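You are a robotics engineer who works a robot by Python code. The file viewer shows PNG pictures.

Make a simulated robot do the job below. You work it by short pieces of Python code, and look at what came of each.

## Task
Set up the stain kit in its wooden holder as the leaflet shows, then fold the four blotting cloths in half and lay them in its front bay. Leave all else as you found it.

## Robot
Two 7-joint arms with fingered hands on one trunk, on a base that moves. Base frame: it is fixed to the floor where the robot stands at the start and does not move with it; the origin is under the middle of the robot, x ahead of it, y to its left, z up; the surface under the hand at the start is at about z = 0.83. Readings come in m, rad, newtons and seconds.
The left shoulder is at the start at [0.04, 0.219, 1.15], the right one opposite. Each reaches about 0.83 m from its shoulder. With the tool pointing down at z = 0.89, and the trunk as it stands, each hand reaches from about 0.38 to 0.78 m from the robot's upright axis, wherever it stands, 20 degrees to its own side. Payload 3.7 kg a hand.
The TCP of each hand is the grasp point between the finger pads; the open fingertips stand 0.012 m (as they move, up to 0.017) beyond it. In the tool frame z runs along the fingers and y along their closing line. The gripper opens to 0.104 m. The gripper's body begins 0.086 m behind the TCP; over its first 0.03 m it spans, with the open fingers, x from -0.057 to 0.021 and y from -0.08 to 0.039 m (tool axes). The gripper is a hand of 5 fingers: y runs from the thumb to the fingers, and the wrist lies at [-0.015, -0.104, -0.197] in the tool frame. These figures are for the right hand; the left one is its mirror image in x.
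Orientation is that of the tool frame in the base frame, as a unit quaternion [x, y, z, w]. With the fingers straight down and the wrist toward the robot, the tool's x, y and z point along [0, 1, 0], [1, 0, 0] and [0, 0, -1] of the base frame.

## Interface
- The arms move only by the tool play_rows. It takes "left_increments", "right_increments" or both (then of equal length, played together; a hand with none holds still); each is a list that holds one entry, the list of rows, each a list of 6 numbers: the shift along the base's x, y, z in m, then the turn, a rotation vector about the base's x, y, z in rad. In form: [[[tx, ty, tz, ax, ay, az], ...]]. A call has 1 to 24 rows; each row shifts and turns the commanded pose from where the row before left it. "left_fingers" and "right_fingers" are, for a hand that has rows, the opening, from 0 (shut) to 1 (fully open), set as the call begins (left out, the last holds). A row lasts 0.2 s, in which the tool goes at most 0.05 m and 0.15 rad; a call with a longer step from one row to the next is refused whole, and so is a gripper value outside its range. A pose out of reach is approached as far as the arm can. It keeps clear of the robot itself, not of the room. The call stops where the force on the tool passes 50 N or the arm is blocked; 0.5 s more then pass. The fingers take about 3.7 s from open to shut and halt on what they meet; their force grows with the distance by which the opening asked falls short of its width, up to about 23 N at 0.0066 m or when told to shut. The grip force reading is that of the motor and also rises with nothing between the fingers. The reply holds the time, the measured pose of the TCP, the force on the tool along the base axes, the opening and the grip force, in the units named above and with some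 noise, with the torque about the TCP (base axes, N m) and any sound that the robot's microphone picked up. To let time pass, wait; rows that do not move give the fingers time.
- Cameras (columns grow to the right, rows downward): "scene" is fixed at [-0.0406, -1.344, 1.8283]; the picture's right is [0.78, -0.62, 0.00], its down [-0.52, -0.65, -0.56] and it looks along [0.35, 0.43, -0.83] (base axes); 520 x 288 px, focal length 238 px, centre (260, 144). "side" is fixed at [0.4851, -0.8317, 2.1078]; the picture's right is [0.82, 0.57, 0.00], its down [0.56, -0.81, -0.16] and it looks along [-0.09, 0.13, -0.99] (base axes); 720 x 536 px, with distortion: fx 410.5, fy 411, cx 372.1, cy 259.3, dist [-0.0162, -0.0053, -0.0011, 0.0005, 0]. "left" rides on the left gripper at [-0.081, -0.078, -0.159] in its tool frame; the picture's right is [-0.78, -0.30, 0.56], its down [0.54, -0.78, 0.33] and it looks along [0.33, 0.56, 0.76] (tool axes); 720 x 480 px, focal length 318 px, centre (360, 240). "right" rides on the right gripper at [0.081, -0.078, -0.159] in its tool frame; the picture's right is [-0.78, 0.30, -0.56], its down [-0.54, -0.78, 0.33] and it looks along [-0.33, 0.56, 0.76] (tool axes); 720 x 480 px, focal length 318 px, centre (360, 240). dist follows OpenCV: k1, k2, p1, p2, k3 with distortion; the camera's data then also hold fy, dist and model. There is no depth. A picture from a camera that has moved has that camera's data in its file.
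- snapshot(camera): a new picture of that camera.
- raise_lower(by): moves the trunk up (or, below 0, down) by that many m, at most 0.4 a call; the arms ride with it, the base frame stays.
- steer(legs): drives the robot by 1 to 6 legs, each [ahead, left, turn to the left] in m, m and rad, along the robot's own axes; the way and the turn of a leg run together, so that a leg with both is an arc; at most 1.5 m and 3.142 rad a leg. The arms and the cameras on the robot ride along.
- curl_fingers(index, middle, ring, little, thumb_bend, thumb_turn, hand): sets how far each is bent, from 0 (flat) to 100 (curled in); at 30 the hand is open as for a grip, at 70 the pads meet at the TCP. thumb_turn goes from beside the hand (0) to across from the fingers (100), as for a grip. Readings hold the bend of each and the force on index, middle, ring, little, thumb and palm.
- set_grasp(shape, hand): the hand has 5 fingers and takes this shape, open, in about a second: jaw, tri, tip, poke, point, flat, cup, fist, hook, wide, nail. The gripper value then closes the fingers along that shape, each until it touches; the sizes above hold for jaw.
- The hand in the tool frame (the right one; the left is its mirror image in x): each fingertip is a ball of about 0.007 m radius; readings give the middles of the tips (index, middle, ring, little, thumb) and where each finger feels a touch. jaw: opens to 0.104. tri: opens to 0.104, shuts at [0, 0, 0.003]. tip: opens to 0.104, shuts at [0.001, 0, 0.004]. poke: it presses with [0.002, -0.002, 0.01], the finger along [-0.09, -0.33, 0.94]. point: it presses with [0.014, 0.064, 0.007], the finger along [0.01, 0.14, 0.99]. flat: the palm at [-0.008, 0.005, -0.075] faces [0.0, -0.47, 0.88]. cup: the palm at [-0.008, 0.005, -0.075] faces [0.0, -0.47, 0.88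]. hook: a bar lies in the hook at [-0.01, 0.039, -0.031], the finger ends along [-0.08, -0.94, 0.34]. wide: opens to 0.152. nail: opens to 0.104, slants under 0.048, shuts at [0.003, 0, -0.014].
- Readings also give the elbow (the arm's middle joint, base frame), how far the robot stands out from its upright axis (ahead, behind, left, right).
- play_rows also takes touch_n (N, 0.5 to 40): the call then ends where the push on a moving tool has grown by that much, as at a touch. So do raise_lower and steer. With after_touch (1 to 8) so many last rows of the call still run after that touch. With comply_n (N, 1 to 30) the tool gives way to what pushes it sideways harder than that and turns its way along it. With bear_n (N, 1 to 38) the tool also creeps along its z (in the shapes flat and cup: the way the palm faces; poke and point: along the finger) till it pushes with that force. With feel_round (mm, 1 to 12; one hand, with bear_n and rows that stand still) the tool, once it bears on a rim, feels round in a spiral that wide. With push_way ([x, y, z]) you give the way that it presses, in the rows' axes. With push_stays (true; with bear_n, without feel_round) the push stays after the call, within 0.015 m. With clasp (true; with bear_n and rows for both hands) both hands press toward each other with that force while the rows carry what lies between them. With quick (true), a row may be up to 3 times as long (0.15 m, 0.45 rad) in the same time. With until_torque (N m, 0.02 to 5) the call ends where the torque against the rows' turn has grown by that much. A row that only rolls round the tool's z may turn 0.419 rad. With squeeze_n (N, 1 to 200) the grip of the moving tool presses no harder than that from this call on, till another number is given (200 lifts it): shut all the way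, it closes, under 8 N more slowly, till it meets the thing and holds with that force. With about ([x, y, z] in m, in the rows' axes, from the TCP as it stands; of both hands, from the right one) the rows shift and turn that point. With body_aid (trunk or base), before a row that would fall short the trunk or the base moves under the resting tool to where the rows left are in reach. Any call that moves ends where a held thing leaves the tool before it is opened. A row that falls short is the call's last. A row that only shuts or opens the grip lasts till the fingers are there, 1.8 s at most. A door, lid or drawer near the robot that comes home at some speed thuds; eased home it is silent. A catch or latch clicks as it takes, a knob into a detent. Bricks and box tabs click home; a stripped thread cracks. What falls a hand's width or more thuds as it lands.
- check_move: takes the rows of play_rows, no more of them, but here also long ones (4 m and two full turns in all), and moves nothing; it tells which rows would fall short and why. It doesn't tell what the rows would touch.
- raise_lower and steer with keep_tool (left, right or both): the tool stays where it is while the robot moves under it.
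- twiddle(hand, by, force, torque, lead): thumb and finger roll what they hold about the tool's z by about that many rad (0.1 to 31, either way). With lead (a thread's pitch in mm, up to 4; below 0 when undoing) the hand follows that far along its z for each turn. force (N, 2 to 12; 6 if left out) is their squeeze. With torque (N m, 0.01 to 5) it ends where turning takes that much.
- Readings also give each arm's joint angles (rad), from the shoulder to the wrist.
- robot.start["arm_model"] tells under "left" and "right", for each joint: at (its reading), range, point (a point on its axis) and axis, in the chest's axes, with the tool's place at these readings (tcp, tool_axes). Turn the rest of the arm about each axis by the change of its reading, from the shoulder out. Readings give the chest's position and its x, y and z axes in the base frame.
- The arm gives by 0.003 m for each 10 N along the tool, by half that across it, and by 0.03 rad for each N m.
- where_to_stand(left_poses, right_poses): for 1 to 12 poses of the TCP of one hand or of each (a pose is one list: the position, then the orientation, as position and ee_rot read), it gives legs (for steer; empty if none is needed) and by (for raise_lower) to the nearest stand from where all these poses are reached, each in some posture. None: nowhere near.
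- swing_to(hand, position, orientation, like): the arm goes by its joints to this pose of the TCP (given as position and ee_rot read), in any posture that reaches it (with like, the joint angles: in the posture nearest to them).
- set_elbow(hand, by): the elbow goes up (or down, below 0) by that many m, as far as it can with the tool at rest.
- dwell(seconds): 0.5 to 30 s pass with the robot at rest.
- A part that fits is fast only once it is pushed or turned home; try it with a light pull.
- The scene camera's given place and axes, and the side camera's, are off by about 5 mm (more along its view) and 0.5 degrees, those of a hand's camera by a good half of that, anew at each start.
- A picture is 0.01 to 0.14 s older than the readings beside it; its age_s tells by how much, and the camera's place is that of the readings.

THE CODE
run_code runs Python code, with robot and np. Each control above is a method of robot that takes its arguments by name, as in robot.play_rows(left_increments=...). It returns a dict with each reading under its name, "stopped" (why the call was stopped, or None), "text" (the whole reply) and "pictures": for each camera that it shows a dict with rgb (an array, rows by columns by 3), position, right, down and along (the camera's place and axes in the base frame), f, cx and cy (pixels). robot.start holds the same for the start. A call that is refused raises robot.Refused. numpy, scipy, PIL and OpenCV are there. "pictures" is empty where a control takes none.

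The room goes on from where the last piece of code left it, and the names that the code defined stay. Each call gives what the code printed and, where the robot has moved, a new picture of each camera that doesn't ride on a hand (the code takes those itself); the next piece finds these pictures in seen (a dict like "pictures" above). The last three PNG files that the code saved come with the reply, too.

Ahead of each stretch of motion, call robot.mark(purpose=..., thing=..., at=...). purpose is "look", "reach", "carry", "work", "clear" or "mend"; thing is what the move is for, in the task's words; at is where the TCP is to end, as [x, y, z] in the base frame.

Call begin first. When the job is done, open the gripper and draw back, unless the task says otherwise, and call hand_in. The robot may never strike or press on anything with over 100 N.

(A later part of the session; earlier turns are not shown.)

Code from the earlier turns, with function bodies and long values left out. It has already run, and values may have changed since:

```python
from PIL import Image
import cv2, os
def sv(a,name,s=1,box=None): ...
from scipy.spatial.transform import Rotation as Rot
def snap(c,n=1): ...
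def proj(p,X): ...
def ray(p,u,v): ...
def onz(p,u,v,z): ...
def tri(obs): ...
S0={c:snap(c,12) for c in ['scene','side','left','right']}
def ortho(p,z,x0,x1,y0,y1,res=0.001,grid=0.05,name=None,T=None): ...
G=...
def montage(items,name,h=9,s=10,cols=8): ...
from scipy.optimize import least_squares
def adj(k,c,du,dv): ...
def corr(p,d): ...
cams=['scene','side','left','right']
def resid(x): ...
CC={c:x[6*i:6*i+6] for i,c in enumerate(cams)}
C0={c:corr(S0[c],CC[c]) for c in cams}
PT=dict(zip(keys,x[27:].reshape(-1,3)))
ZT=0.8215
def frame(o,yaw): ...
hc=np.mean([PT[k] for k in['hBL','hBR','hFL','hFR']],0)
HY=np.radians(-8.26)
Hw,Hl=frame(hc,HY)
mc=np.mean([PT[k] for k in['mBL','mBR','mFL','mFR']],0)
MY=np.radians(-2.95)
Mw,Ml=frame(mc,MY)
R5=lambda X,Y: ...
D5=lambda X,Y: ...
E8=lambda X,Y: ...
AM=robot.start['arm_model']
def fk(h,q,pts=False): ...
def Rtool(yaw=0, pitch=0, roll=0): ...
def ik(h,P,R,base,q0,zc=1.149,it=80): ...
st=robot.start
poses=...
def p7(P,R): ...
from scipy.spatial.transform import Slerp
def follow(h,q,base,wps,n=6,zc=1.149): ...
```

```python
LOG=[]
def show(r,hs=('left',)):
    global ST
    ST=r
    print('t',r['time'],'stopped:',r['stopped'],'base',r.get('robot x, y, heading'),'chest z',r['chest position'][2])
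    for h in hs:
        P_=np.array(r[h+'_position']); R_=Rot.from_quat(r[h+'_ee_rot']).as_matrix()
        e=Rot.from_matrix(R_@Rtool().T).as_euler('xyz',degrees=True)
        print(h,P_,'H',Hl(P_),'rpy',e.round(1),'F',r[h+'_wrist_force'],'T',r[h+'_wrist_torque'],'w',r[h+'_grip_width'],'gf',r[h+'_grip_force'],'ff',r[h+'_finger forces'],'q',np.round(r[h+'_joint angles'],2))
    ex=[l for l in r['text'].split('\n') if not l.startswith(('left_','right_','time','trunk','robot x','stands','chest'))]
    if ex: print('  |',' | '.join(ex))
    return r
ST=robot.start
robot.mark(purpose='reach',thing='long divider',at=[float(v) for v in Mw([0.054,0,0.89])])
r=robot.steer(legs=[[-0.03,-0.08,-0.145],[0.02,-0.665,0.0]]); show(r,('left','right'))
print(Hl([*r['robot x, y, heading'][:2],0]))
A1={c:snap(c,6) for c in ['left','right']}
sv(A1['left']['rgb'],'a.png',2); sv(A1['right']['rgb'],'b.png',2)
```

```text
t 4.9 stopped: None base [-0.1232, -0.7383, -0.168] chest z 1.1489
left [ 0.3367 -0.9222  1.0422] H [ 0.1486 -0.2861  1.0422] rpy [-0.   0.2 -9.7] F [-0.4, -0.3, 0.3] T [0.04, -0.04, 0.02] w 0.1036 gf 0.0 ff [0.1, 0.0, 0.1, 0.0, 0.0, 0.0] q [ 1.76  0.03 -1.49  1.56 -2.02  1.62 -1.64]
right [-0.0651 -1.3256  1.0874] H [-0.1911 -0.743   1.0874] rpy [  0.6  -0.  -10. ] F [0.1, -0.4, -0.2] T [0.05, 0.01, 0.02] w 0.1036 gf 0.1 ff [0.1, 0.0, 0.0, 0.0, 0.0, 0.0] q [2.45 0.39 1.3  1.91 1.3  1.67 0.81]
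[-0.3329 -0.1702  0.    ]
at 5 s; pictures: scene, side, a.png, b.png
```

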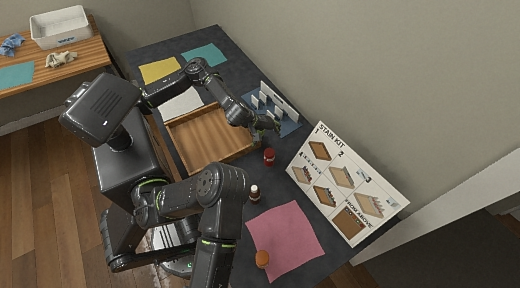

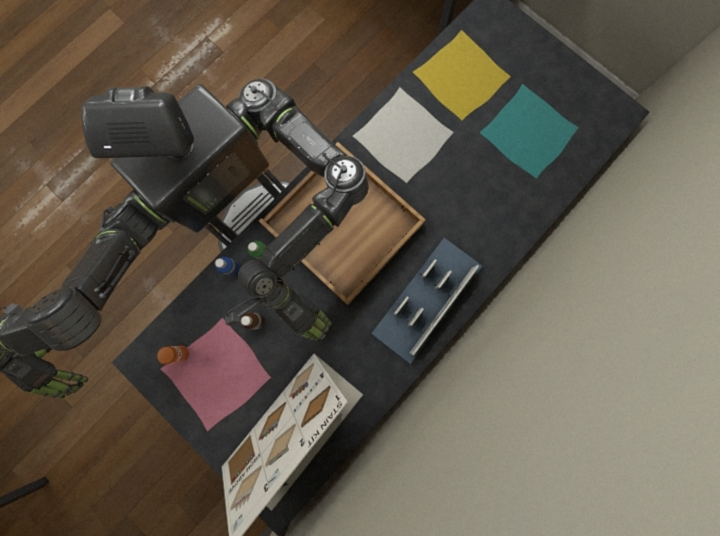

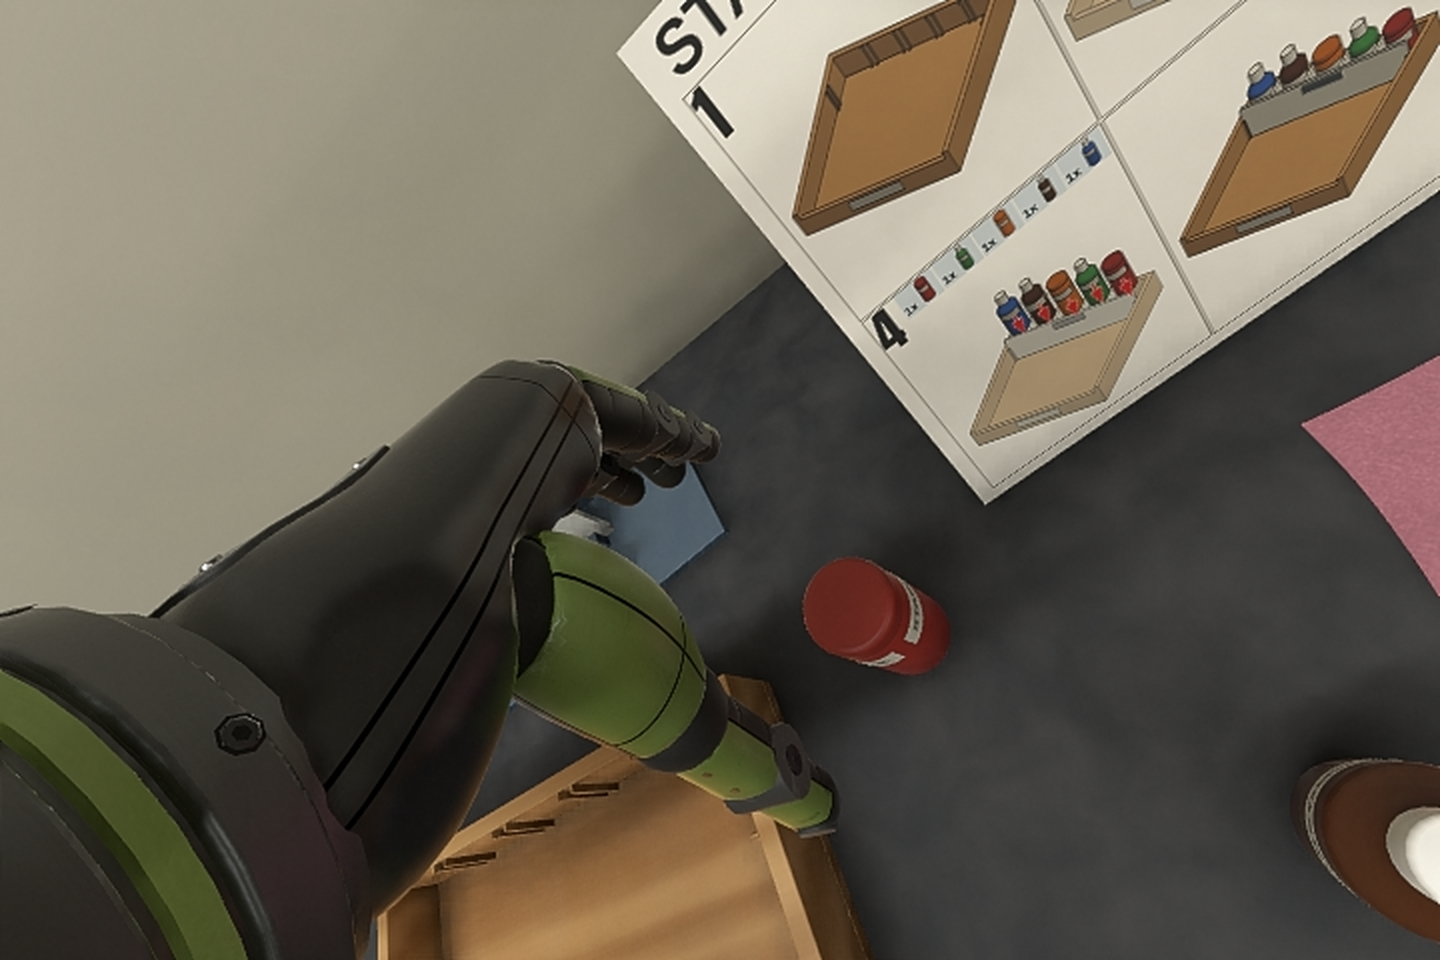

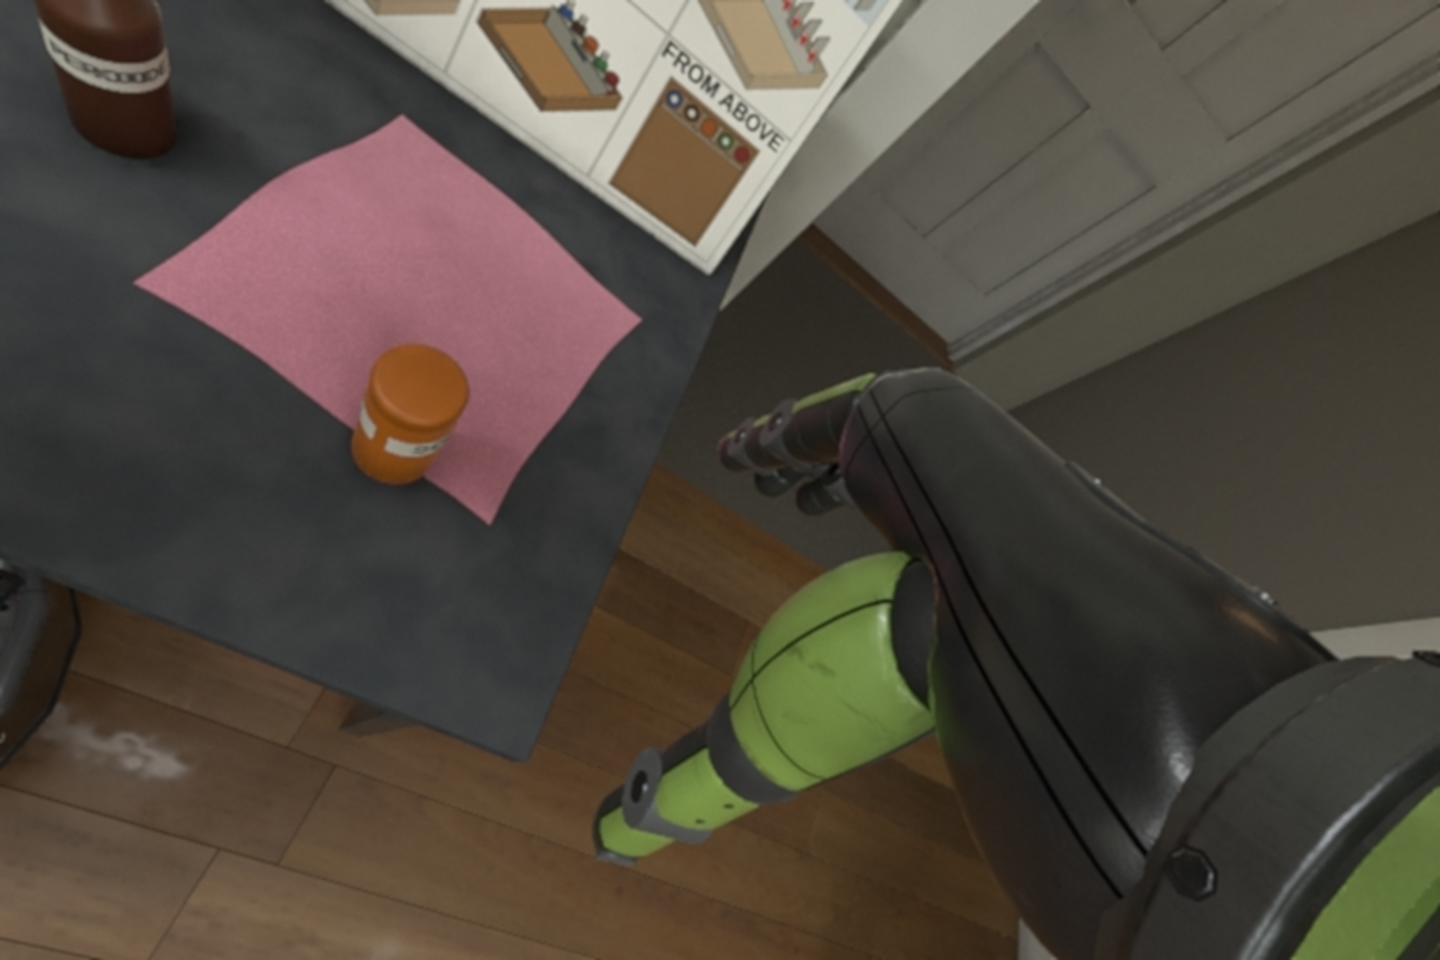

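```python
def pose(h,r=None):
    r=r or ST
    return np.array(r[h+'_position']),Rot.from_quat(r[h+'_ee_rot']).as_matrix()
CMD={h:pose(h) for h in('left','right')}
def rows_to(P0,R0,wps,step=0.04,astep=0.12,n=None,smooth=True):
    """polyline through waypoints (P,R), corners rounded, eased; gives rows"""
    Ps=[np.array(P0,float)]+[np.array(w[0],float) for w in wps]; Rs=[R0]
    for w in wps: Rs.append(Rs[-1] if w[1] is None else w[1])
    L=[max(np.linalg.norm(Ps[i+1]-Ps[i])/step,np.linalg.norm(Rot.from_matrix(Rs[i+1]@Rs[i].T).as_rotvec())/astep,1e-6) for i in range(len(wps))]
    T=np.r_[0,np.cumsum(L)]
    N=n or max(1,int(np.ceil(T[-1]-1e-9))+(1 if smooth and T[-1]>2 else 0))
    w=np.ones(N)
    if smooth and N>3: w[0]=0.55; w[-1]=0.45
    s=np.r_[0,np.cumsum(w)]/w.sum()*T[-1]; s[-1]=T[-1]
    sl=Slerp(T,Rot.from_matrix(np.array(Rs)))
    PP=np.stack([np.interp(s,T,np.array(Ps)[:,k]) for k in range(3)],1); RR=sl(np.clip(s,0,T[-1]))
    rows=[list(PP[i+1]-PP[i])+list((RR[i+1]*RR[i].inv()).as_rotvec()) for i in range(N)]
    return [[float(v) for v in r_] for r_ in rows],(Ps[-1],Rs[-1])
def go(h,wps,f=None,step=0.04,astep=0.12,n=None,hold=0,smooth=True,start=None,check=False,quiet=False,**kw):
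    P0,R0=start or CMD[h]
    rows,end=rows_to(P0,R0,wps,step,astep,n,smooth); rows+=[[0.0]*6]*hold
    if check:
        t=robot.check_move(**{h+'_increments':[rows]})['text']; print(len(rows),t); return
    a={h+'_increments':[rows]}
    if f is not None: a[h+'_fingers']=float(f)
    r=robot.play_rows(**a,**kw); show(r,(h,))
    CMD[h]=end
    if r['stopped'] or 'bear_n' in kw or 'comply_n' in kw: CMD[h]=pose(h,r)
    else:
        P_,R_=pose(h,r); print('   err',(P_-end[0]).round(4),Rot.from_matrix(R_@end[1].T).as_rotvec().round(4))
    return r
def mark(p,t,at): robot.mark(purpose=p,thing=t,at=[float(v) for v in at])
r=robot.set_grasp(shape='tri',hand='left'); show(r); print(r['left_bend'],r['left_fingertips'])
go('left',[(Mw([0.054,0,0.96]),Rtool(-2.95)),(Mw([0.054,0,0.888]),Rtool(-2.95))],check=True)
print(Hl(Mw([0.054,0,0.9])))
A1['side']=snap('side',10)
```

```text
t 5.8 stopped: None base [-0.1231, -0.7378, -0.168] chest z 1.1491
left [ 0.3374 -0.92    1.0422] H [ 0.149  -0.2838  1.0422] rpy [-0.1  0.2 -9.7] F [0.0, 0.0, -0.2] T [-0.01, -0.03, 0.01] w 0.1021 gf 0.1 ff [0.0, 0.0, 0.0, 0.0, 0.0, 0.0] q [ 1.76  0.02 -1.49  1.56 -2.02  1.62 -1.64]
[31.0, 30.0, 94.0, 93.0, 30.0, 97.0] [[-0.0078, 0.0584, 0.0036], [0.0094, 0.0594, 0.0039], [0.0246, -0.0066, -0.0541], [0.0371, -0.0089, -0.0566], [0.0005, -0.0599, 0.0019]]
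13 every row is in reach
left fingertips at the last pose, as now bent (base frame): [[0.696, -0.675, 0.886], [0.698, -0.658, 0.885], [0.633, -0.639, 0.943], [0.632, -0.627, 0.945], [0.579, -0.661, 0.887]]
[0.4111 0.0107 0.9   ]
at 6 s; pictures: scene, side
```

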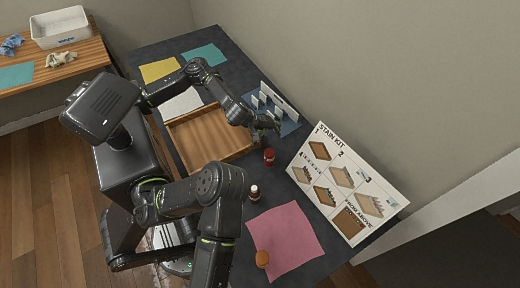

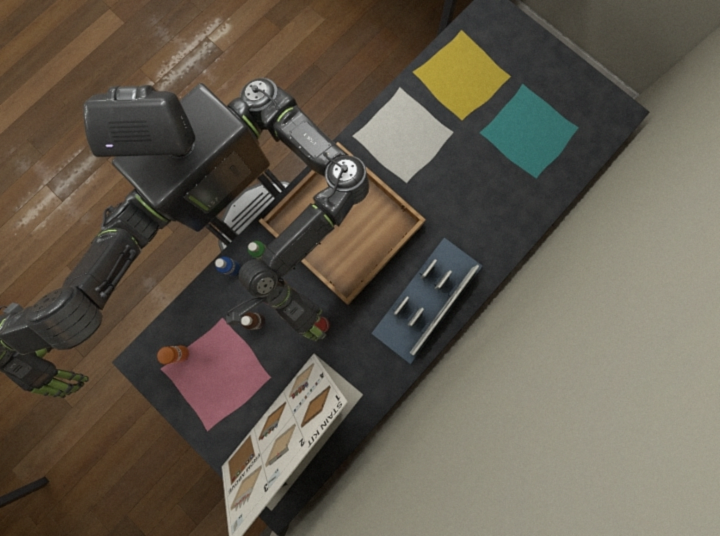

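```python
def snapx(c,n=8):
    acc=None; pos=[]; ax=[]; tp=[]; tq=[]
    for i in range(n):
        r=robot.snapshot(camera=c); p=r['pictures'][c]
        acc=p['rgb'].astype(np.float32) if acc is None else acc+p['rgb']
        pos.append(p['position']); ax.append([p['right'],p['down'],p['along']])
        if c in('left','right') and c+'_position' in r: tp.append(r[c+'_position']); tq.append(r[c+'_ee_rot'])
    p=dict(p); p['rgb']=acc/n; p['position']=np.mean(pos,0); p['cam']=c
    M=Rot.from_matrix(np.mean(ax,0).T).as_matrix(); p['right'],p['down'],p['along']=M.T
    p['sd']=np.std(pos,0)
    if tp: p['tp']=np.mean(tp,0); p['tR']=Rot.from_quat(tq).mean().as_matrix(); p['tsd']=np.std(tp,0)
    return p
A1['left2']=snapx('left'); p=A1['left2']; print(p['sd'],p.get('tp'),p.get('tsd'))
if 'tp' in p: CMD['left']=(p['tp'],p['tR'])
mark('reach','long divider',Mw([0.054,0,0.888]))
r=go('left',[(Mw([0.054,0,0.945]),Rtool(-2.95))],f=0.36)
print(r['left_fingertips'])
A2={'left':snapx('left'),'side':snap('side',10)}
print(A2['left'].get('tp'))
sv(A2['left']['rgb'],'a.png',2)
```

```text
[0. 0. 0.] None None
t 9.4 stopped: None base [-0.1231, -0.7378, -0.168] chest z 1.1492
left [ 0.6391 -0.6639  0.9469] H [0.4108 0.013  0.9469] rpy [-0.2 -0.  -3. ] F [-0.2, 0.2, 0.0] T [-0.04, -0.02, -0.02] w 0.0389 gf 0.0 ff [0.0, 0.0, 0.0, 0.0, 0.0, 0.0] q [ 1.55  0.3  -1.52  0.67 -1.95  1.01 -2.56]
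  | left joints allow a turn about the tool's z of: [0.175, -0.524]
   err [0.     0.0023 0.0019] [-0.0028  0.0001 -0.0009]
[[-0.0085, 0.026, 0.0038], [0.0084, 0.0263, 0.0038], [0.0252, -0.007, -0.0561], [0.0357, -0.0084, -0.0619], [-0.0003, -0.0274, 0.0033]]
None
at 9 s; pictures: scene, side, a.png
```

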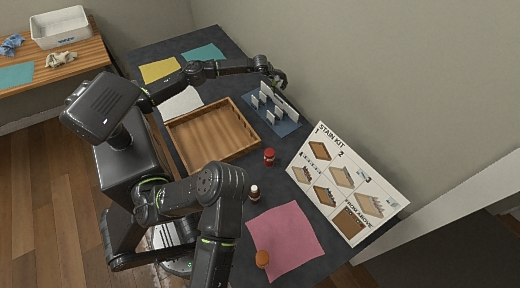

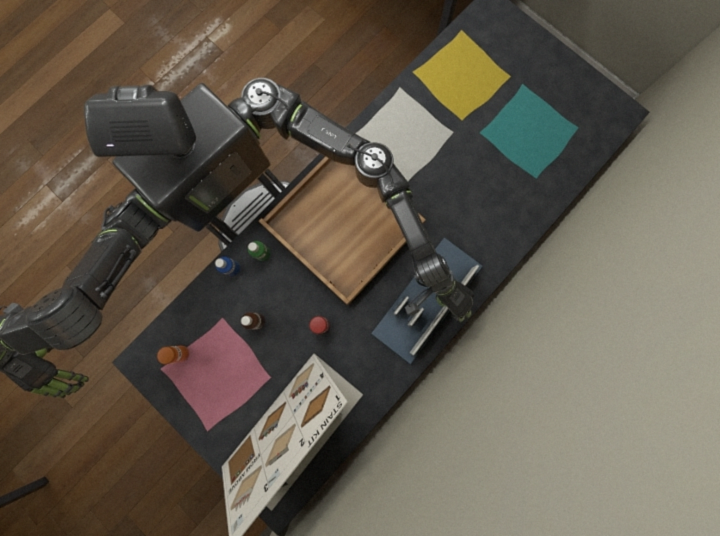

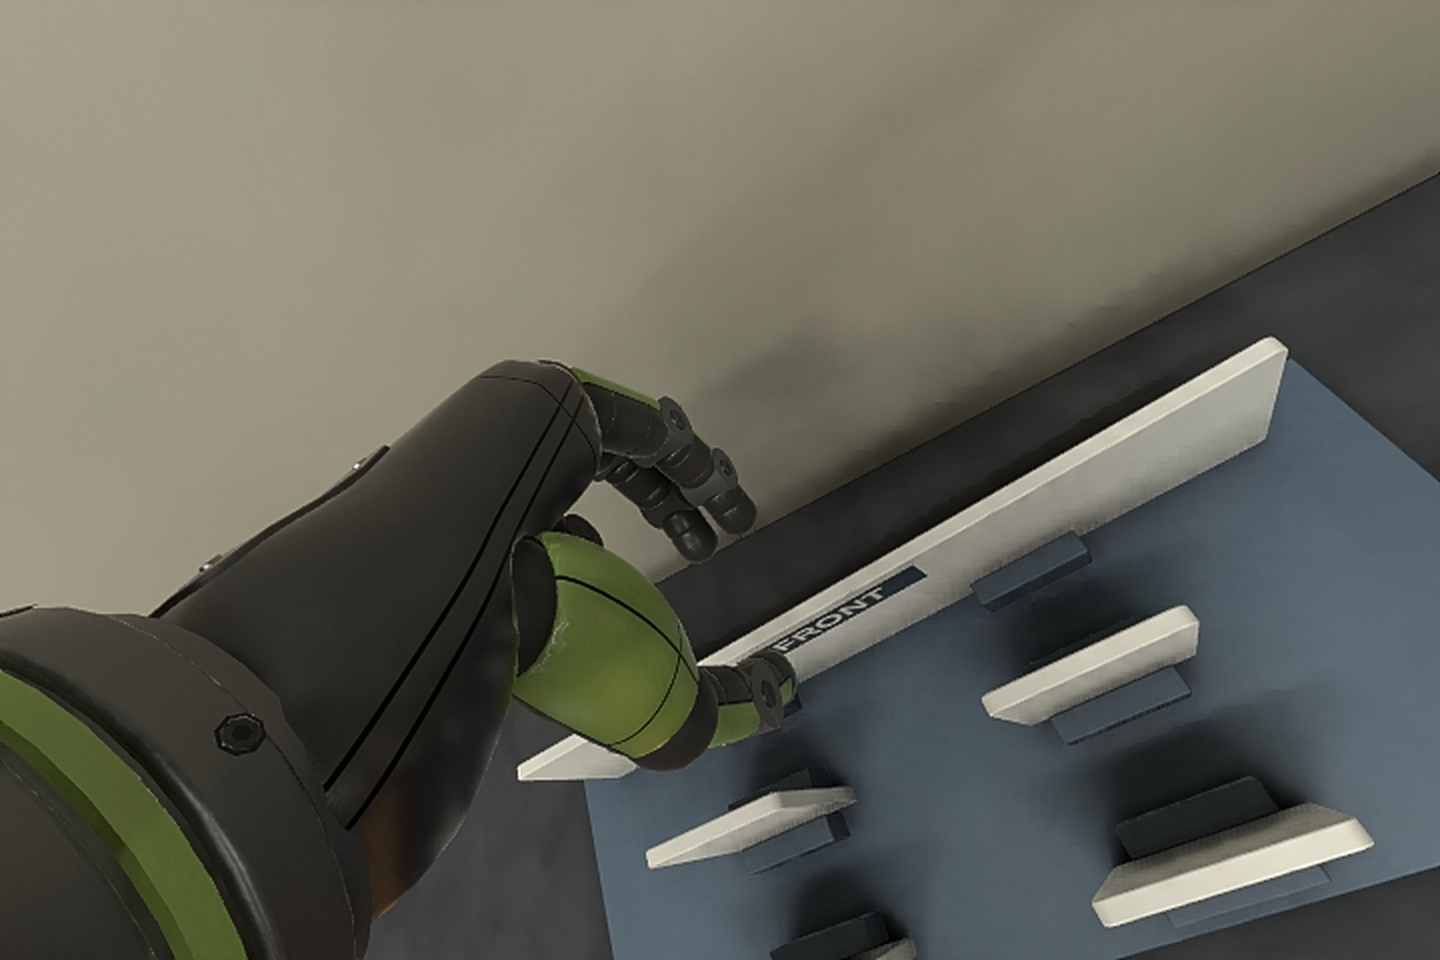

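```python
from scipy.ndimage import map_coordinates, gaussian_filter1d
def hand_pic(h,n=8):
    p=snap(h,n); p['cam']=h; p['tp'],p['tR']=pose(h); return p
A2['left']['tp'],A2['left']['tR']=pose('left')
p=A2['left']
camT={'pos':p['tR'].T@(p['position']-p['tp']),'R':p['tR'].T@np.array([p['right'],p['down'],p['along']]).T}
print(camT)
def box_edges(c,yaw,d):
    R=Rot.from_euler('z',yaw).as_matrix() if np.isscalar(yaw) else yaw
    V={s:np.array(c)+R@(np.array(s)*np.array(d)/2) for s in [(a,b,e) for a in(-1,1) for b in(-1,1) for e in(-1,1)]}
    return [(V[s],V[t]) for s in V for t in V if s<t and sum(x!=y for x,y in zip(s,t))==1]
def overlay(p,edges,name,s=2,box=None,pts=(),gain=1.0,col=(255,0,0)):
    H_,W_=p['rgb'].shape[:2]; box=box or(0,0,W_,H_)
    im=Image.fromarray(np.clip(p['rgb']*gain,0,255).astype(np.uint8)).crop(box); im=np.array(im.resize((int(im.width*s),int(im.height*s)),Image.BICUBIC))
    f=lambda X:tuple(int(v) for v in np.round(((proj(p,X)-box[:2])*s-0.5)*16))
    for a,b in edges:
        for t in np.arange(0,1,0.125):
            A_,B_=a+(b-a)*t,a+(b-a)*(t+0.125)
            if min((A_-p['position'])@p['along'],(B_-p['position'])@p['along'])>0.03: cv2.line(im,f(A_),f(B_),col,1,cv2.LINE_AA,4)
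    for X in pts:
        if len(X)==3: cv2.circle(im,f(X),3*16,(0,255,255),1,cv2.LINE_AA,4)
        else: cv2.circle(im,tuple(int(v) for v in np.round(((np.array(X)-box[:2])*s-0.5)*16)),24,(0,255,0),-1,cv2.LINE_AA,4)
    if name: Image.fromarray(im).save(name)
    return im
E=box_edges(Mw([0.054,-0.001,0.8645]),MY,[0.006,0.328,0.072])
for uv in [(-0.055,0.069),(0,0.069),(-0.055,-0.071),(0,-0.071)]: E+=box_edges(Mw([*uv,0.8645]),MY,[0.006,0.062,0.072])
E+=box_edges(Mw([0,0,0.8285]),MY,[0.15,0.378,0.0])
tips=[p['tp']+p['tR']@np.array(t) for t in ST['left_fingertips']]
overlay(p,E,'a.png',3,(240,150,720,480),pts=tips)
sv(p['rgb'],'b.png',10,(320,220,420,370))
```

```text
{'pos': array([-0.0812, -0.0778, -0.1583]), 'R': array([[-0.7773,  0.5339,  0.3328],
       [-0.296 , -0.7771,  0.5554],
       [ 0.5551,  0.3333,  0.7621]])}
at 9 s; pictures: a.png, b.png
```

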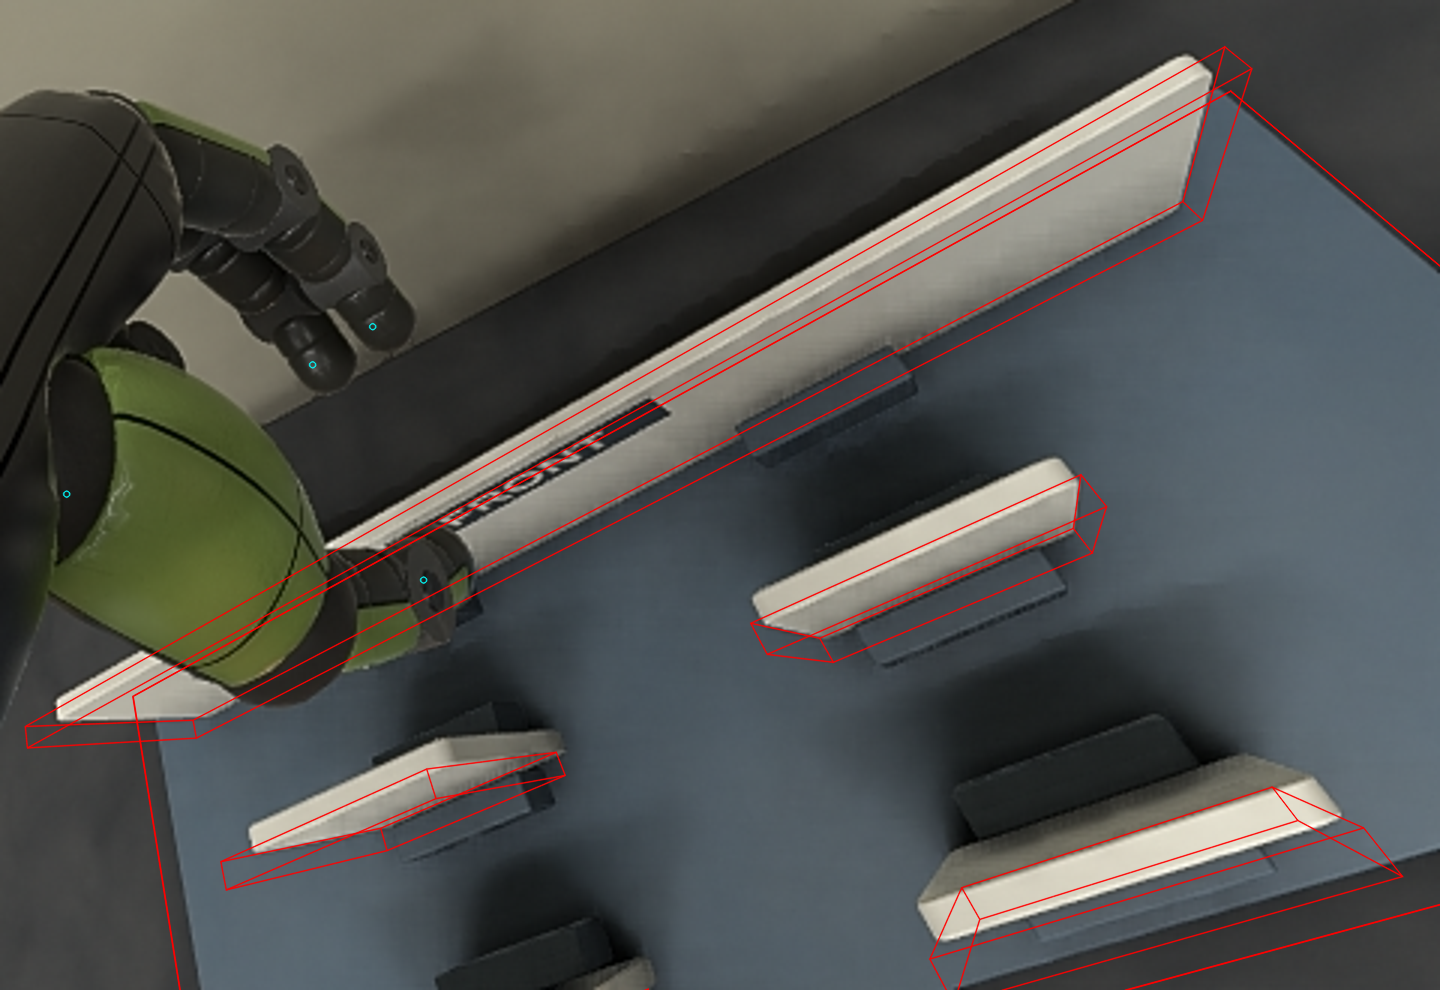

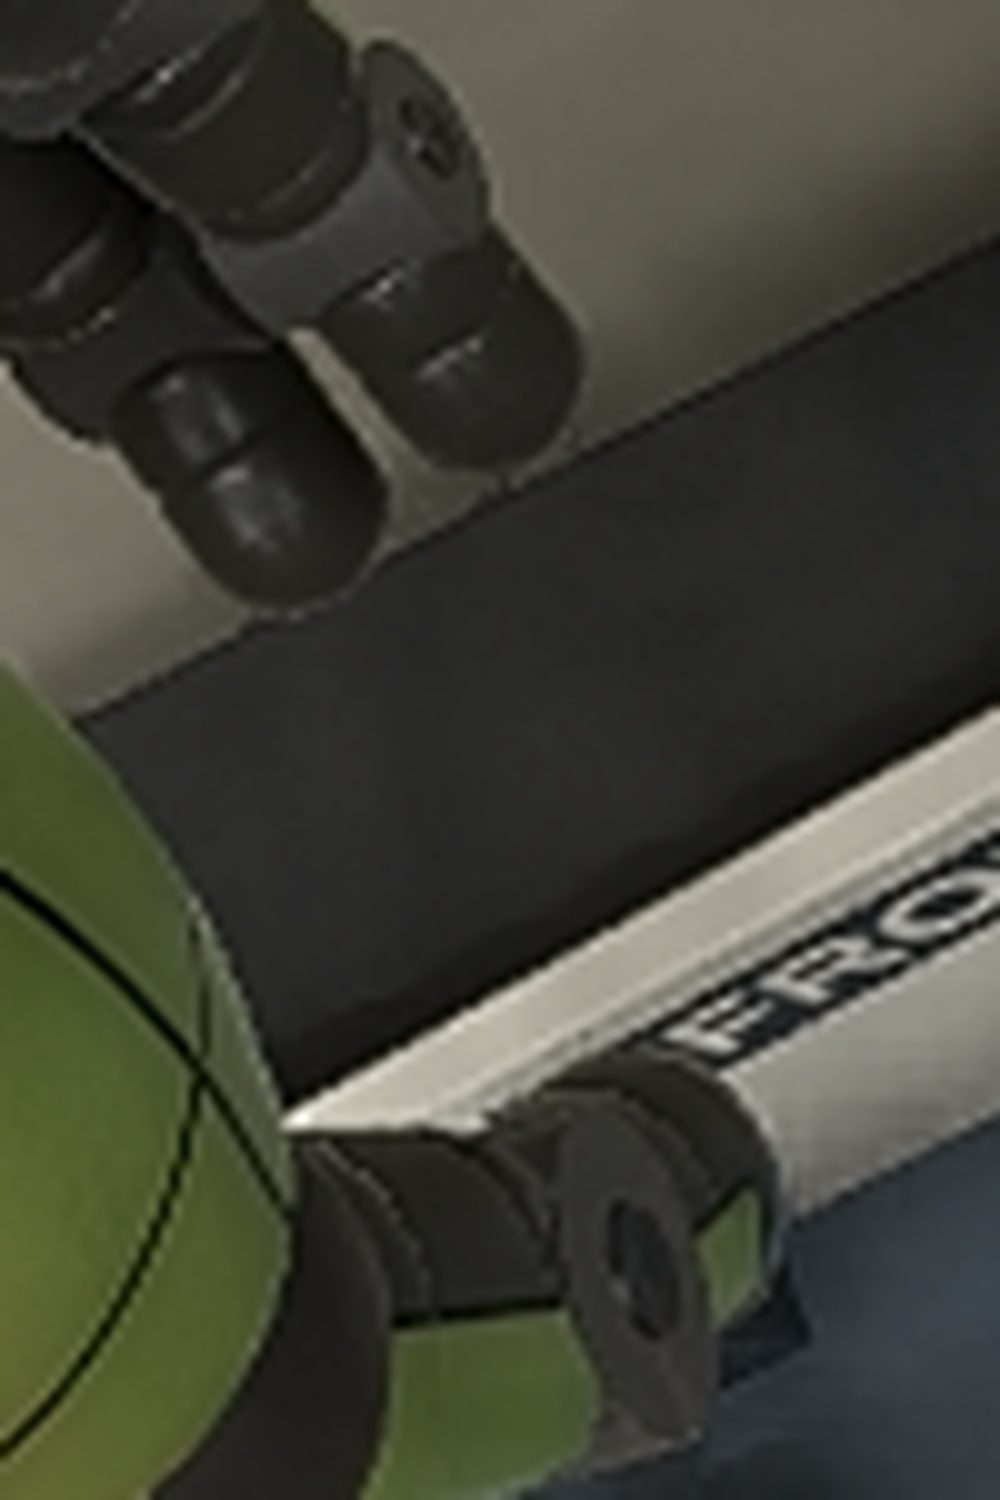

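```python
def tool_of(p):
    Rc=np.array([p['right'],p['down'],p['along']]).T
    return p['position'],Rc
HANDPOLY=np.array([(0,295),(75,300),(190,218),(245,174),(280,174),(345,195),(368,220),(384,255),(375,272),(355,286),(340,296),(356,326),(385,318),(404,332),(402,362),(425,385),(425,420),(400,424),(340,392),(300,384),(262,356),(240,410),(192,462),(188,480),(0,480)],np.float32)
def hand_mask(h):
    m=np.zeros((480,720),np.uint8); q=HANDPOLY.copy()
    if h=='right': q[:,0]=720-q[:,0]
    cv2.fillPoly(m,[q.astype(np.int32)],1); return m.astype(bool)
def Rz(a): return Rot.from_euler('z',a).as_matrix()
SG=[(a,b,e) for a in(-1,1) for b in(-1,1) for e in(-1,1)]
EI=[(s,t) for s in SG for t in SG if s<t and sum(x!=y for x,y in zip(s,t))==1]
def occluded(cam,X,boxes,eps=0.0012):
    o=np.zeros(len(X),bool)
    for c,R,d in boxes.values():
        a=(cam-c)@R; b=(X-c)@R; v=b-a; hd=np.maximum(np.array(d)/2-0.0002,1e-5)
        with np.errstate(divide='ignore',invalid='ignore'):
            t1=(-hd-a)/v; t2=(hd-a)/v
        tn=np.nanmax(np.minimum(t1,t2),1); tf=np.nanmin(np.maximum(t1,t2),1)
        o|=(tn<tf)&(tn<1-eps/np.linalg.norm(v,axis=1))&(tf>0)
    return o
def detect(p,boxes,use,w=3,mask=None,thr=6,spacing=5,inset=0.004):
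    """returns list of (box, local unit coords, normal, measured uv)"""
    out=[]; img=np.asarray(p['rgb'],np.float32); H_,W_=img.shape[:2]
    for k,sel in use.items():
        c,R,d=boxes[k]; d=np.array(d); cl=(p['position']-c)@R
        for s,t in EI:
            s=np.array(s,float); t=np.array(t,float); ax=int(np.argmax(s!=t)); o=[i for i in range(3) if i!=ax]
            vis=[cl[i]*s[i]>d[i]/2 for i in o]
            if not any(vis) or not sel(s,ax,all(vis)): continue
            if d[ax]<2.5*inset: ts=np.array([0.5])
            else:
                A_,B_=c+R@(s*d/2),c+R@(t*d/2)
                if min((A_-p['position'])@p['along'],(B_-p['position'])@p['along'])<0.03: n=40
                else: n=int(min(40,np.linalg.norm(proj(p,A_)-proj(p,B_))/spacing))
                if n<1: continue
                ts=np.linspace(inset/d[ax],1-inset/d[ax],n+2)[1:-1]
            U=s+(t-s)*ts[:,None]; X=c+(U*d/2)@R.T
            ok=~occluded(p['position'],X,boxes)&((X-p['position'])@p['along']>0.04)
            uv=proj(p,X); tg=proj(p,X+R[:,ax]*1e-4)-uv; tg/=np.linalg.norm(tg,axis=1)[:,None]; nr=np.c_[-tg[:,1],tg[:,0]]
            for i in np.where(ok)[0]:
                u,v=uv[i]
                if not(w+3<u<W_-w-3 and w+3<v<H_-w-3): continue
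                if mask is not None and mask[int(v),int(u)]: continue
                ss=np.arange(-w-1.5,w+1.51,0.25)
                Q=uv[i]+ss[:,None,None]*nr[i]+np.array([-1.5,-0.75,0,0.75,1.5])[None,:,None]*tg[i]-0.5
                pr=np.stack([map_coordinates(img[...,ch],[Q[...,1],Q[...,0]],order=1).mean(1) for ch in range(3)],1)
                g=np.linalg.norm(gaussian_filter1d(pr,2.4,axis=0,order=1),axis=1)*4/np.sqrt(3)
                g2=g.copy(); g2[abs(ss)>w]=0; j=int(np.argmax(g2))
                if g[j]<thr or g[j]<g[j-1] or g[j]<g[j+1]: continue
                off=ss[j]+0.25*0.5*(g[j-1]-g[j+1])/(g[j-1]-2*g[j]+g[j+1]-1e-9)
                out.append((k,U[i],nr[i],uv[i]+off*nr[i]))
    return out
def eres(p,boxes,obs):
    if not obs: return np.zeros(0)
    X=np.array([boxes[k][0]+boxes[k][1]@(U*np.array(boxes[k][2])/2) for k,U,n,m in obs])
    return np.sum((proj(p,X)-np.array([o[3] for o in obs]))*np.array([o[2] for o in obs]),1)
def holder_boxes(g):
    R=Rz(g['hyaw']); o=np.array([g['hx'],g['hy'],g['zt']]); W,D,h,t=g['hw'],g['hd'],g['hh'],g['wt']; B={}
    f=lambda c,d:(o+R@np.array(c),R,d)
    B['wL']=f([0,W-t/2,h/2],[2*D,t,h]); B['wR']=f([0,-W+t/2,h/2],[2*D,t,h]); B['wB']=f([D-t/2,0,h/2],[t,2*W-2*t,h]); B['wF']=f([-D+t/2,0,g['hf']/2],[t,2*W-2*t,g['hf']])
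    B['floor']=f([0,0,g['ft']/2],[2*D-2*t,2*W-2*t,g['ft']])
    return B
def scene_boxes(g):
    B=holder_boxes(g); R=Rz(g['myaw']); o=np.array([g['mx'],g['my'],g['zt']])
    B['mat']=(o+[0,0,g['mh']/2],R,[2*g['md'],2*g['mw'],g['mh']])
    for k in['L','s1','s2','s3','s4']:
        h=g['HL'] if k=='L' else g['HS']
        Rk=R@Rot.from_rotvec([0,g[k+'lean'],g[k+'yaw']]).as_matrix()
        B[k]=(o+R@np.array([g[k+'u'],g[k+'v'],g['mh']+h/2]),Rk,[g['T'],g['LL'] if k=='L' else g['LS'],h])
    return B
g0=dict(zt=0.8215,hx=hc[0],hy=hc[1],hyaw=HY,hw=0.177,hd=0.187,hh=0.054,wt=0.012,hf=0.035,ft=0.008,mx=mc[0],my=mc[1],myaw=MY,mh=0.007,md=0.075,mw=0.189,T=0.006,LL=0.327,LS=0.061,HL=0.072,HS=0.072)
for k,uv in dict(L=(0.054,-0.001),s1=(-0.055,0.069),s2=(0,0.069),s3=(-0.055,-0.071),s4=(0,-0.071)).items(): g0.update({k+'u':uv[0],k+'v':uv[1],k+'yaw':0.,k+'lean':0.})
# camera-pose-only first fit for the new left pictures
def fitcam(p,B,use,ws,mask,d0=None,sig=(0.01,0.01)):
    d=np.zeros(6) if d0 is None else np.array(d0,float)
    for w in ws:
        ob=detect(corr(p,d),B,use,w,mask)
        s=least_squares(lambda x:np.r_[eres(corr(p,x),B,ob)/0.5,x[:3]/sig[0],x[3:]/sig[1]],d,loss='soft_l1',x_scale=0.01); d=s.x
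    return d,ob,eres(corr(p,d),B,ob)
sil=lambda s,ax,crease: not crease
top=lambda s,ax,crease: ax!=2 and s[2]>0
USE_R={**{k:sil for k in['L','s1','s2','s3','s4']},'mat':top}
USE_H={'wL':top,'wR':top,'wB':lambda s,ax,c: ax==1 and s[2]>0,'wF':lambda s,ax,c: ax==1 and s[2]>0}
B0=scene_boxes(g0); ML=hand_mask('left'); MR=hand_mask('right')
d,ob,e=fitcam(A2['left'],B0,USE_R,[6,4,3,2],ML,[-0.004,0,0.008,0,0,0]); print(d,len(ob),np.median(abs(e)))
dA2=d
alledges=lambda B:[e_ for b in B.values() for e_ in box_edges(*b)]
overlay(corr(A2['left'],d),alledges(B0),'a.png',3,(240,150,720,480),pts=[o[3] for o in ob])
d,ob,e=fitcam(A1['left2'],B0,{**USE_H,'mat':top},[5,3,2],ML,[-0.003,0,0.005,0,0,0],sig=(0.003,0.003)); print(d,len(ob),np.median(abs(e)))
dA1=d
overlay(corr(A1['left2'],d),alledges(B0),'b.png',3,(150,200,500,480),pts=[o[3] for o in ob])
```

```text
[-0.006  -0.0005  0.0074  0.0058  0.0008 -0.0011] 247 0.6735427510164489
[-0.0046  0.0048  0.0039  0.0025  0.0005  0.0002] 40 0.1326348721380083
at 9 s; pictures: a.png, b.png
```

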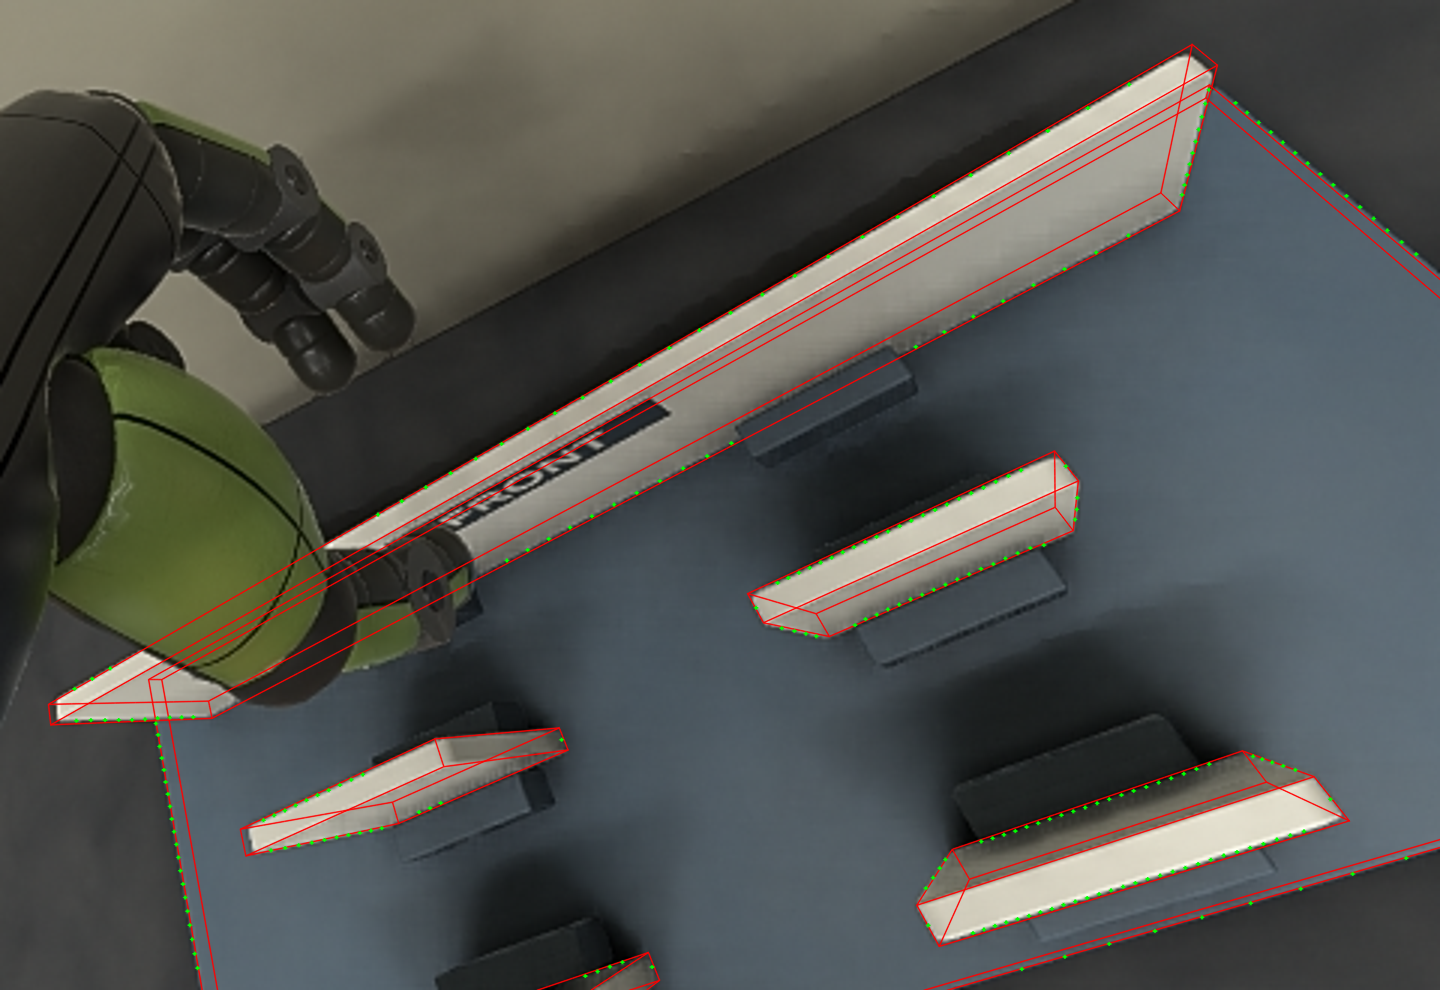

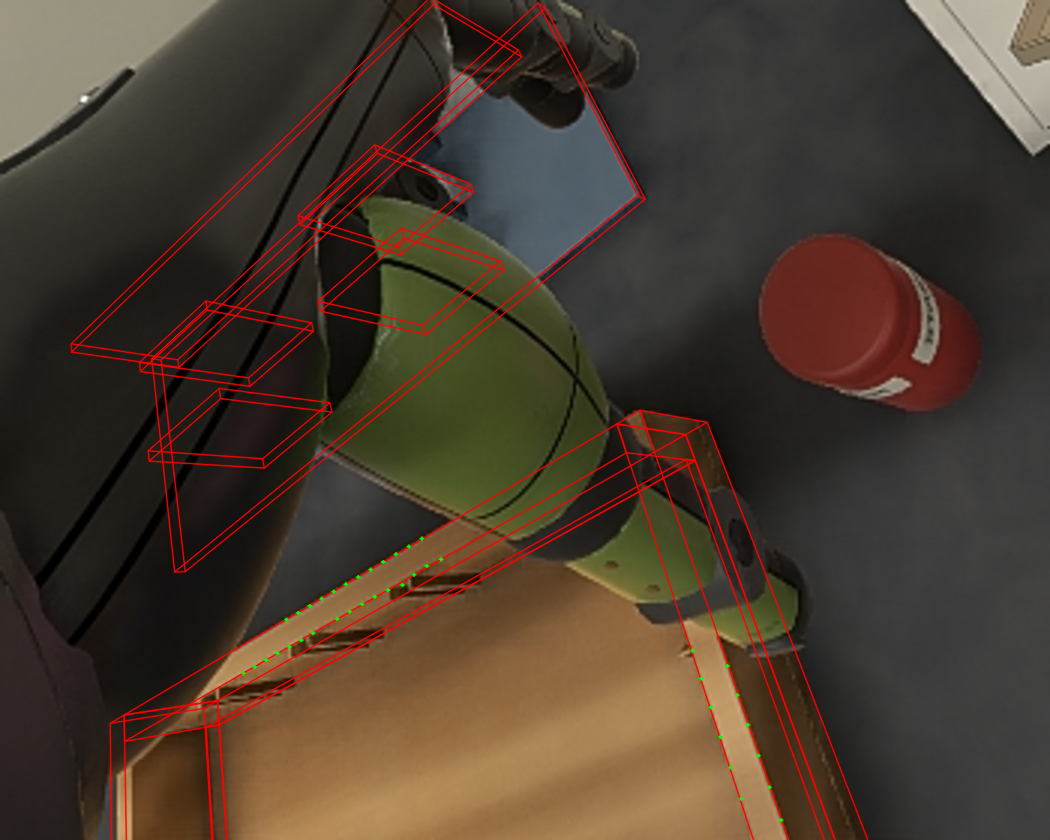

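```python
def camtool(p,h):
    # told tool pose from told camera pose
    Rc=np.array([p['right'],p['down'],p['along']]).T; Rc=Rot.from_matrix(Rc).as_matrix()
    if h=='left': RT,pT=camT['R'],camT['pos']
    else:
        RT=np.diag([-1,1,1])@camT['R']@np.diag([-1,1,1]); pT=camT['pos']*[-1,1,1]
    RT=Rot.from_matrix(RT).as_matrix()
    R=Rc@RT.T; return p['position']-R@pT,R,pT,RT
def handcam(p,h,mount,arm):
    P_,R_,pT,RT=camtool(p,h)
    R2=Rot.from_rotvec(arm[3:]).as_matrix()@R_; P2=P_+arm[:3]
    q=dict(p); q['position']=P2+R2@(pT+mount[:3]); M=R2@Rot.from_rotvec(mount[3:]).as_matrix()@RT
    q['right'],q['down'],q['along']=M.T; q['P']=P2; q['R']=R2
    return q
m_side0=np.zeros((536,720),np.uint8); cv2.fillPoly(m_side0,[np.array([(270,130),(310,130),(352,180),(335,200),(300,180)])],1)
m_side1=np.zeros((536,720),np.uint8); cv2.fillPoly(m_side1,[np.array([(230,130),(375,130),(375,200),(300,262),(345,320),(300,350),(230,300)])],1)
MR0=MR|np.roll(MR,-20,0); ML0=ML|np.roll(ML,-20,0)
PICS={'scene0':(S0['scene'],'scene',None),'side0':(S0['side'],'side',m_side0.astype(bool)),'side1':(A1['side'],'side',m_side1.astype(bool)),
'left0':(S0['left'],'left',ML0),'right0':(S0['right'],'right',MR0),'left1':(A1['left2'],'left',ML),'right1':(A1['right'],'right',MR0),'left2':(A2['left'],'left',ML)}
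GP={k:{c+'0':uv for c,uv in d.items()} for k,d in G.items() if k[0] not in 'hm'}
GP['pkBL']['left1']=(650.3,212); GP['lfTL']['left1']=(308,26)
for k,uv in dict(pkBL=(402,113.5),pkFL=(133,283),pkBR=(643,320),pkFR=(492,526)).items(): GP[k]['right1']=(uv[0]/2,uv[1]/2)
TIPOBS=[(np.array([-0.0085,0.026,0.0038]),(368.5,257.2)),(np.array([0.0084,0.0263,0.0038]),(348.3,270.5))]
gk=list(g0); hp=[k for k in PICS if PICS[k][1] in('left','right')]; pk=list(GP)
def unpack(x):
    g=dict(zip(gk,x[:len(gk)])); i=len(gk); cc={}
    for c in cams: cc[c]=x[i:i+6]; i+=6
    arm={}
    for k in hp: arm[k]=x[i:i+6]; i+=6
    X=x[i:].reshape(-1,3)
    C={k:(corr(p,cc[c]) if c in('scene','side') else handcam(p,c,cc[c],arm[k])) for k,(p,c,m) in PICS.items()}
    return g,cc,arm,X,C
def use_for(k):
    if k.startswith(('scene','side')): return {**USE_H,'mat':top,**{j:sil for j in['L','s1','s2','s3','s4']}}
    if k in('left0','right1'): return {}
    return {**USE_H,**USE_R}
def gres(x,OB):
    g,cc,arm,X,C=unpack(x); B=scene_boxes(g); r=[]
    for k in PICS: r+=list(eres(C[k],B,OB[k])/(0.5 if k.startswith(('left','right')) else 0.7))
    for k,Xk in zip(pk,X):
        for c,uv in GP[k].items(): r+=list((proj(C[c],Xk)-uv)/0.35)
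        if k[:2] in('te','ye','wh','pk'): r.append((Xk[2]-g['zt']-0.0015)/0.001)
        if k[:3]=='tab': r.append((Xk[2]-g['zt'])/0.0005)
    for c in('scene','side'):
        d=cc[c]; r+=[d[:3]@S0[c]['right']/0.005,d[:3]@S0[c]['down']/0.005,d[:3]@S0[c]['along']/0.01]+list(d[3:]/0.007)
    for c in('left','right'): r+=list(cc[c][:3]/0.0025)+list(cc[c][3:]/0.004)
    for k in hp: r+=list(arm[k][:3]/0.0025)+list(arm[k][3:]/0.004)
    r+=list((arm['left0']-arm['left1'])/0.002)+list((arm['right0']-arm['right1'])/0.002)
    q=C['left2']
    for t,uv in TIPOBS: r+=list((proj(q,q['P']+q['R']@t)-uv)/1.0)
    for k in gk: r.append((g[k]-g0[k])/(0.01 if k not in('ft',) else 0.001))
    return np.array(r)
x=np.r_[[g0[k] for k in gk],CC['scene'],CC['side'],np.zeros(12),np.zeros(6*len(hp)),np.array([PT[k] for k in pk]).ravel()]
def setarm(x,k,d):
    p,c,_=PICS[k]; P_,R_,_,_=camtool(p,c); i=len(gk)+24+6*hp.index(k)
    x[i:i+6]=np.r_[d[:3]+np.cross(d[3:],P_-p['position']),d[3:]]
setarm(x,'left2',dA2); setarm(x,'left1',dA1); setarm(x,'right0',CC['right']); setarm(x,'left0',CC['left'])
import time; t0=time.time()
for w in[2,1.5]:
    g,cc,arm,X,C=unpack(x); B=scene_boxes(g)
    OB={k:detect(C[k],B,use_for(k),w if k.startswith(('left','right')) else 1.0,PICS[k][2]) for k in PICS}
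    s=least_squares(gres,x,args=(OB,),loss='soft_l1',x_scale=0.01,max_nfev=12); x=s.x
    print(time.time()-t0,{k:len(v) for k,v in OB.items()},np.median(abs(s.fun)))
g,cc,arm,X,C=unpack(x); B=scene_boxes(g); XG=x
print({k:round(float(v),4) for k,v in g.items()}); print(cc); print(arm)
q=C['left2']; print('true tcp',q['P'],'L centre',B['L'][0],'rel',(q['P']-B['L'][0])@B['L'][1])
```

```text
6.093098402023315 {'scene0': 153, 'side0': 277, 'side1': 202, 'left0': 0, 'right0': 305, 'left1': 44, 'right1': 0, 'left2': 247} 0.17460069310534396
14.952064990997314 {'scene0': 151, 'side0': 277, 'side1': 208, 'left0': 0, 'right0': 307, 'left1': 46, 'right1': 0, 'left2': 246} 0.12961515094531695
{'zt': 0.8193, 'hx': 0.2337, 'hy': -0.6177, 'hyaw': -0.14, 'hw': 0.1775, 'hd': 0.1872, 'hh': 0.0527, 'wt': 0.0121, 'hf': 0.039, 'ft': 0.008, 'mx': 0.5878, 'my': -0.6628, 'myaw': -0.0481, 'mh': 0.0056, 'md': 0.0749, 'mw': 0.1903, 'T': 0.006, 'LL': 0.3297, 'LS': 0.0619, 'HL': 0.0701, 'HS': 0.0703, 'Lu': 0.0557, 'Lv': 0.0, 'Lyaw': -0.0023, 'Llean': 0.0014, 's1u': -0.0546, 's1v': 0.0703, 's1yaw': -0.0007, 's1lean': 0.0064, 's2u': 0.0009, 's2v': 0.0704, 's2yaw': 0.0033, 's2lean': -0.0039, 's3u': -0.0548, 's3v': -0.0706, 's3yaw': -0.0009, 's3lean': 0.0086, 's4u': 0.0007, 's4v': -0.0706, 's4yaw': -0.0006, 's4lean': -0.0042}
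{'scene': array([ 0.0043,  0.0018, -0.0086,  0.0133, -0.0064, -0.0084]), 'side': array([-0.001 ,  0.0007, -0.0034,  0.0026, -0.0056,  0.0019]), 'left': array([ 0.0006, -0.001 , -0.0032,  0.0012,  0.0046, -0.0018]), 'right': array([-0.0029,  0.0041,  0.0008,  0.0029, -0.0034, -0.0022])}
{'left0': array([-0.0002,  0.0015,  0.0003,  0.0017, -0.0004,  0.0006]), 'right0': array([ 0.0017, -0.0011, -0.0006, -0.001 ,  0.0018,  0.0012]), 'left1': array([-0.0014,  0.0011, -0.0001,  0.0021, -0.0001,  0.001 ]), 'right1': array([ 0.0007, -0.0008, -0.0002, -0.0009,  0.0016,  0.0007]), 'left2': array([-0.0014, -0.0003,  0.002 , -0.0008,  0.0012,  0.    ])}
true tcp [ 0.6377 -0.6642  0.9489] L centre [ 0.6434 -0.6655  0.8599] rel [-0.0059  0.001   0.089 ]
at 9 s; pictures: none, as the robot has not moved
```

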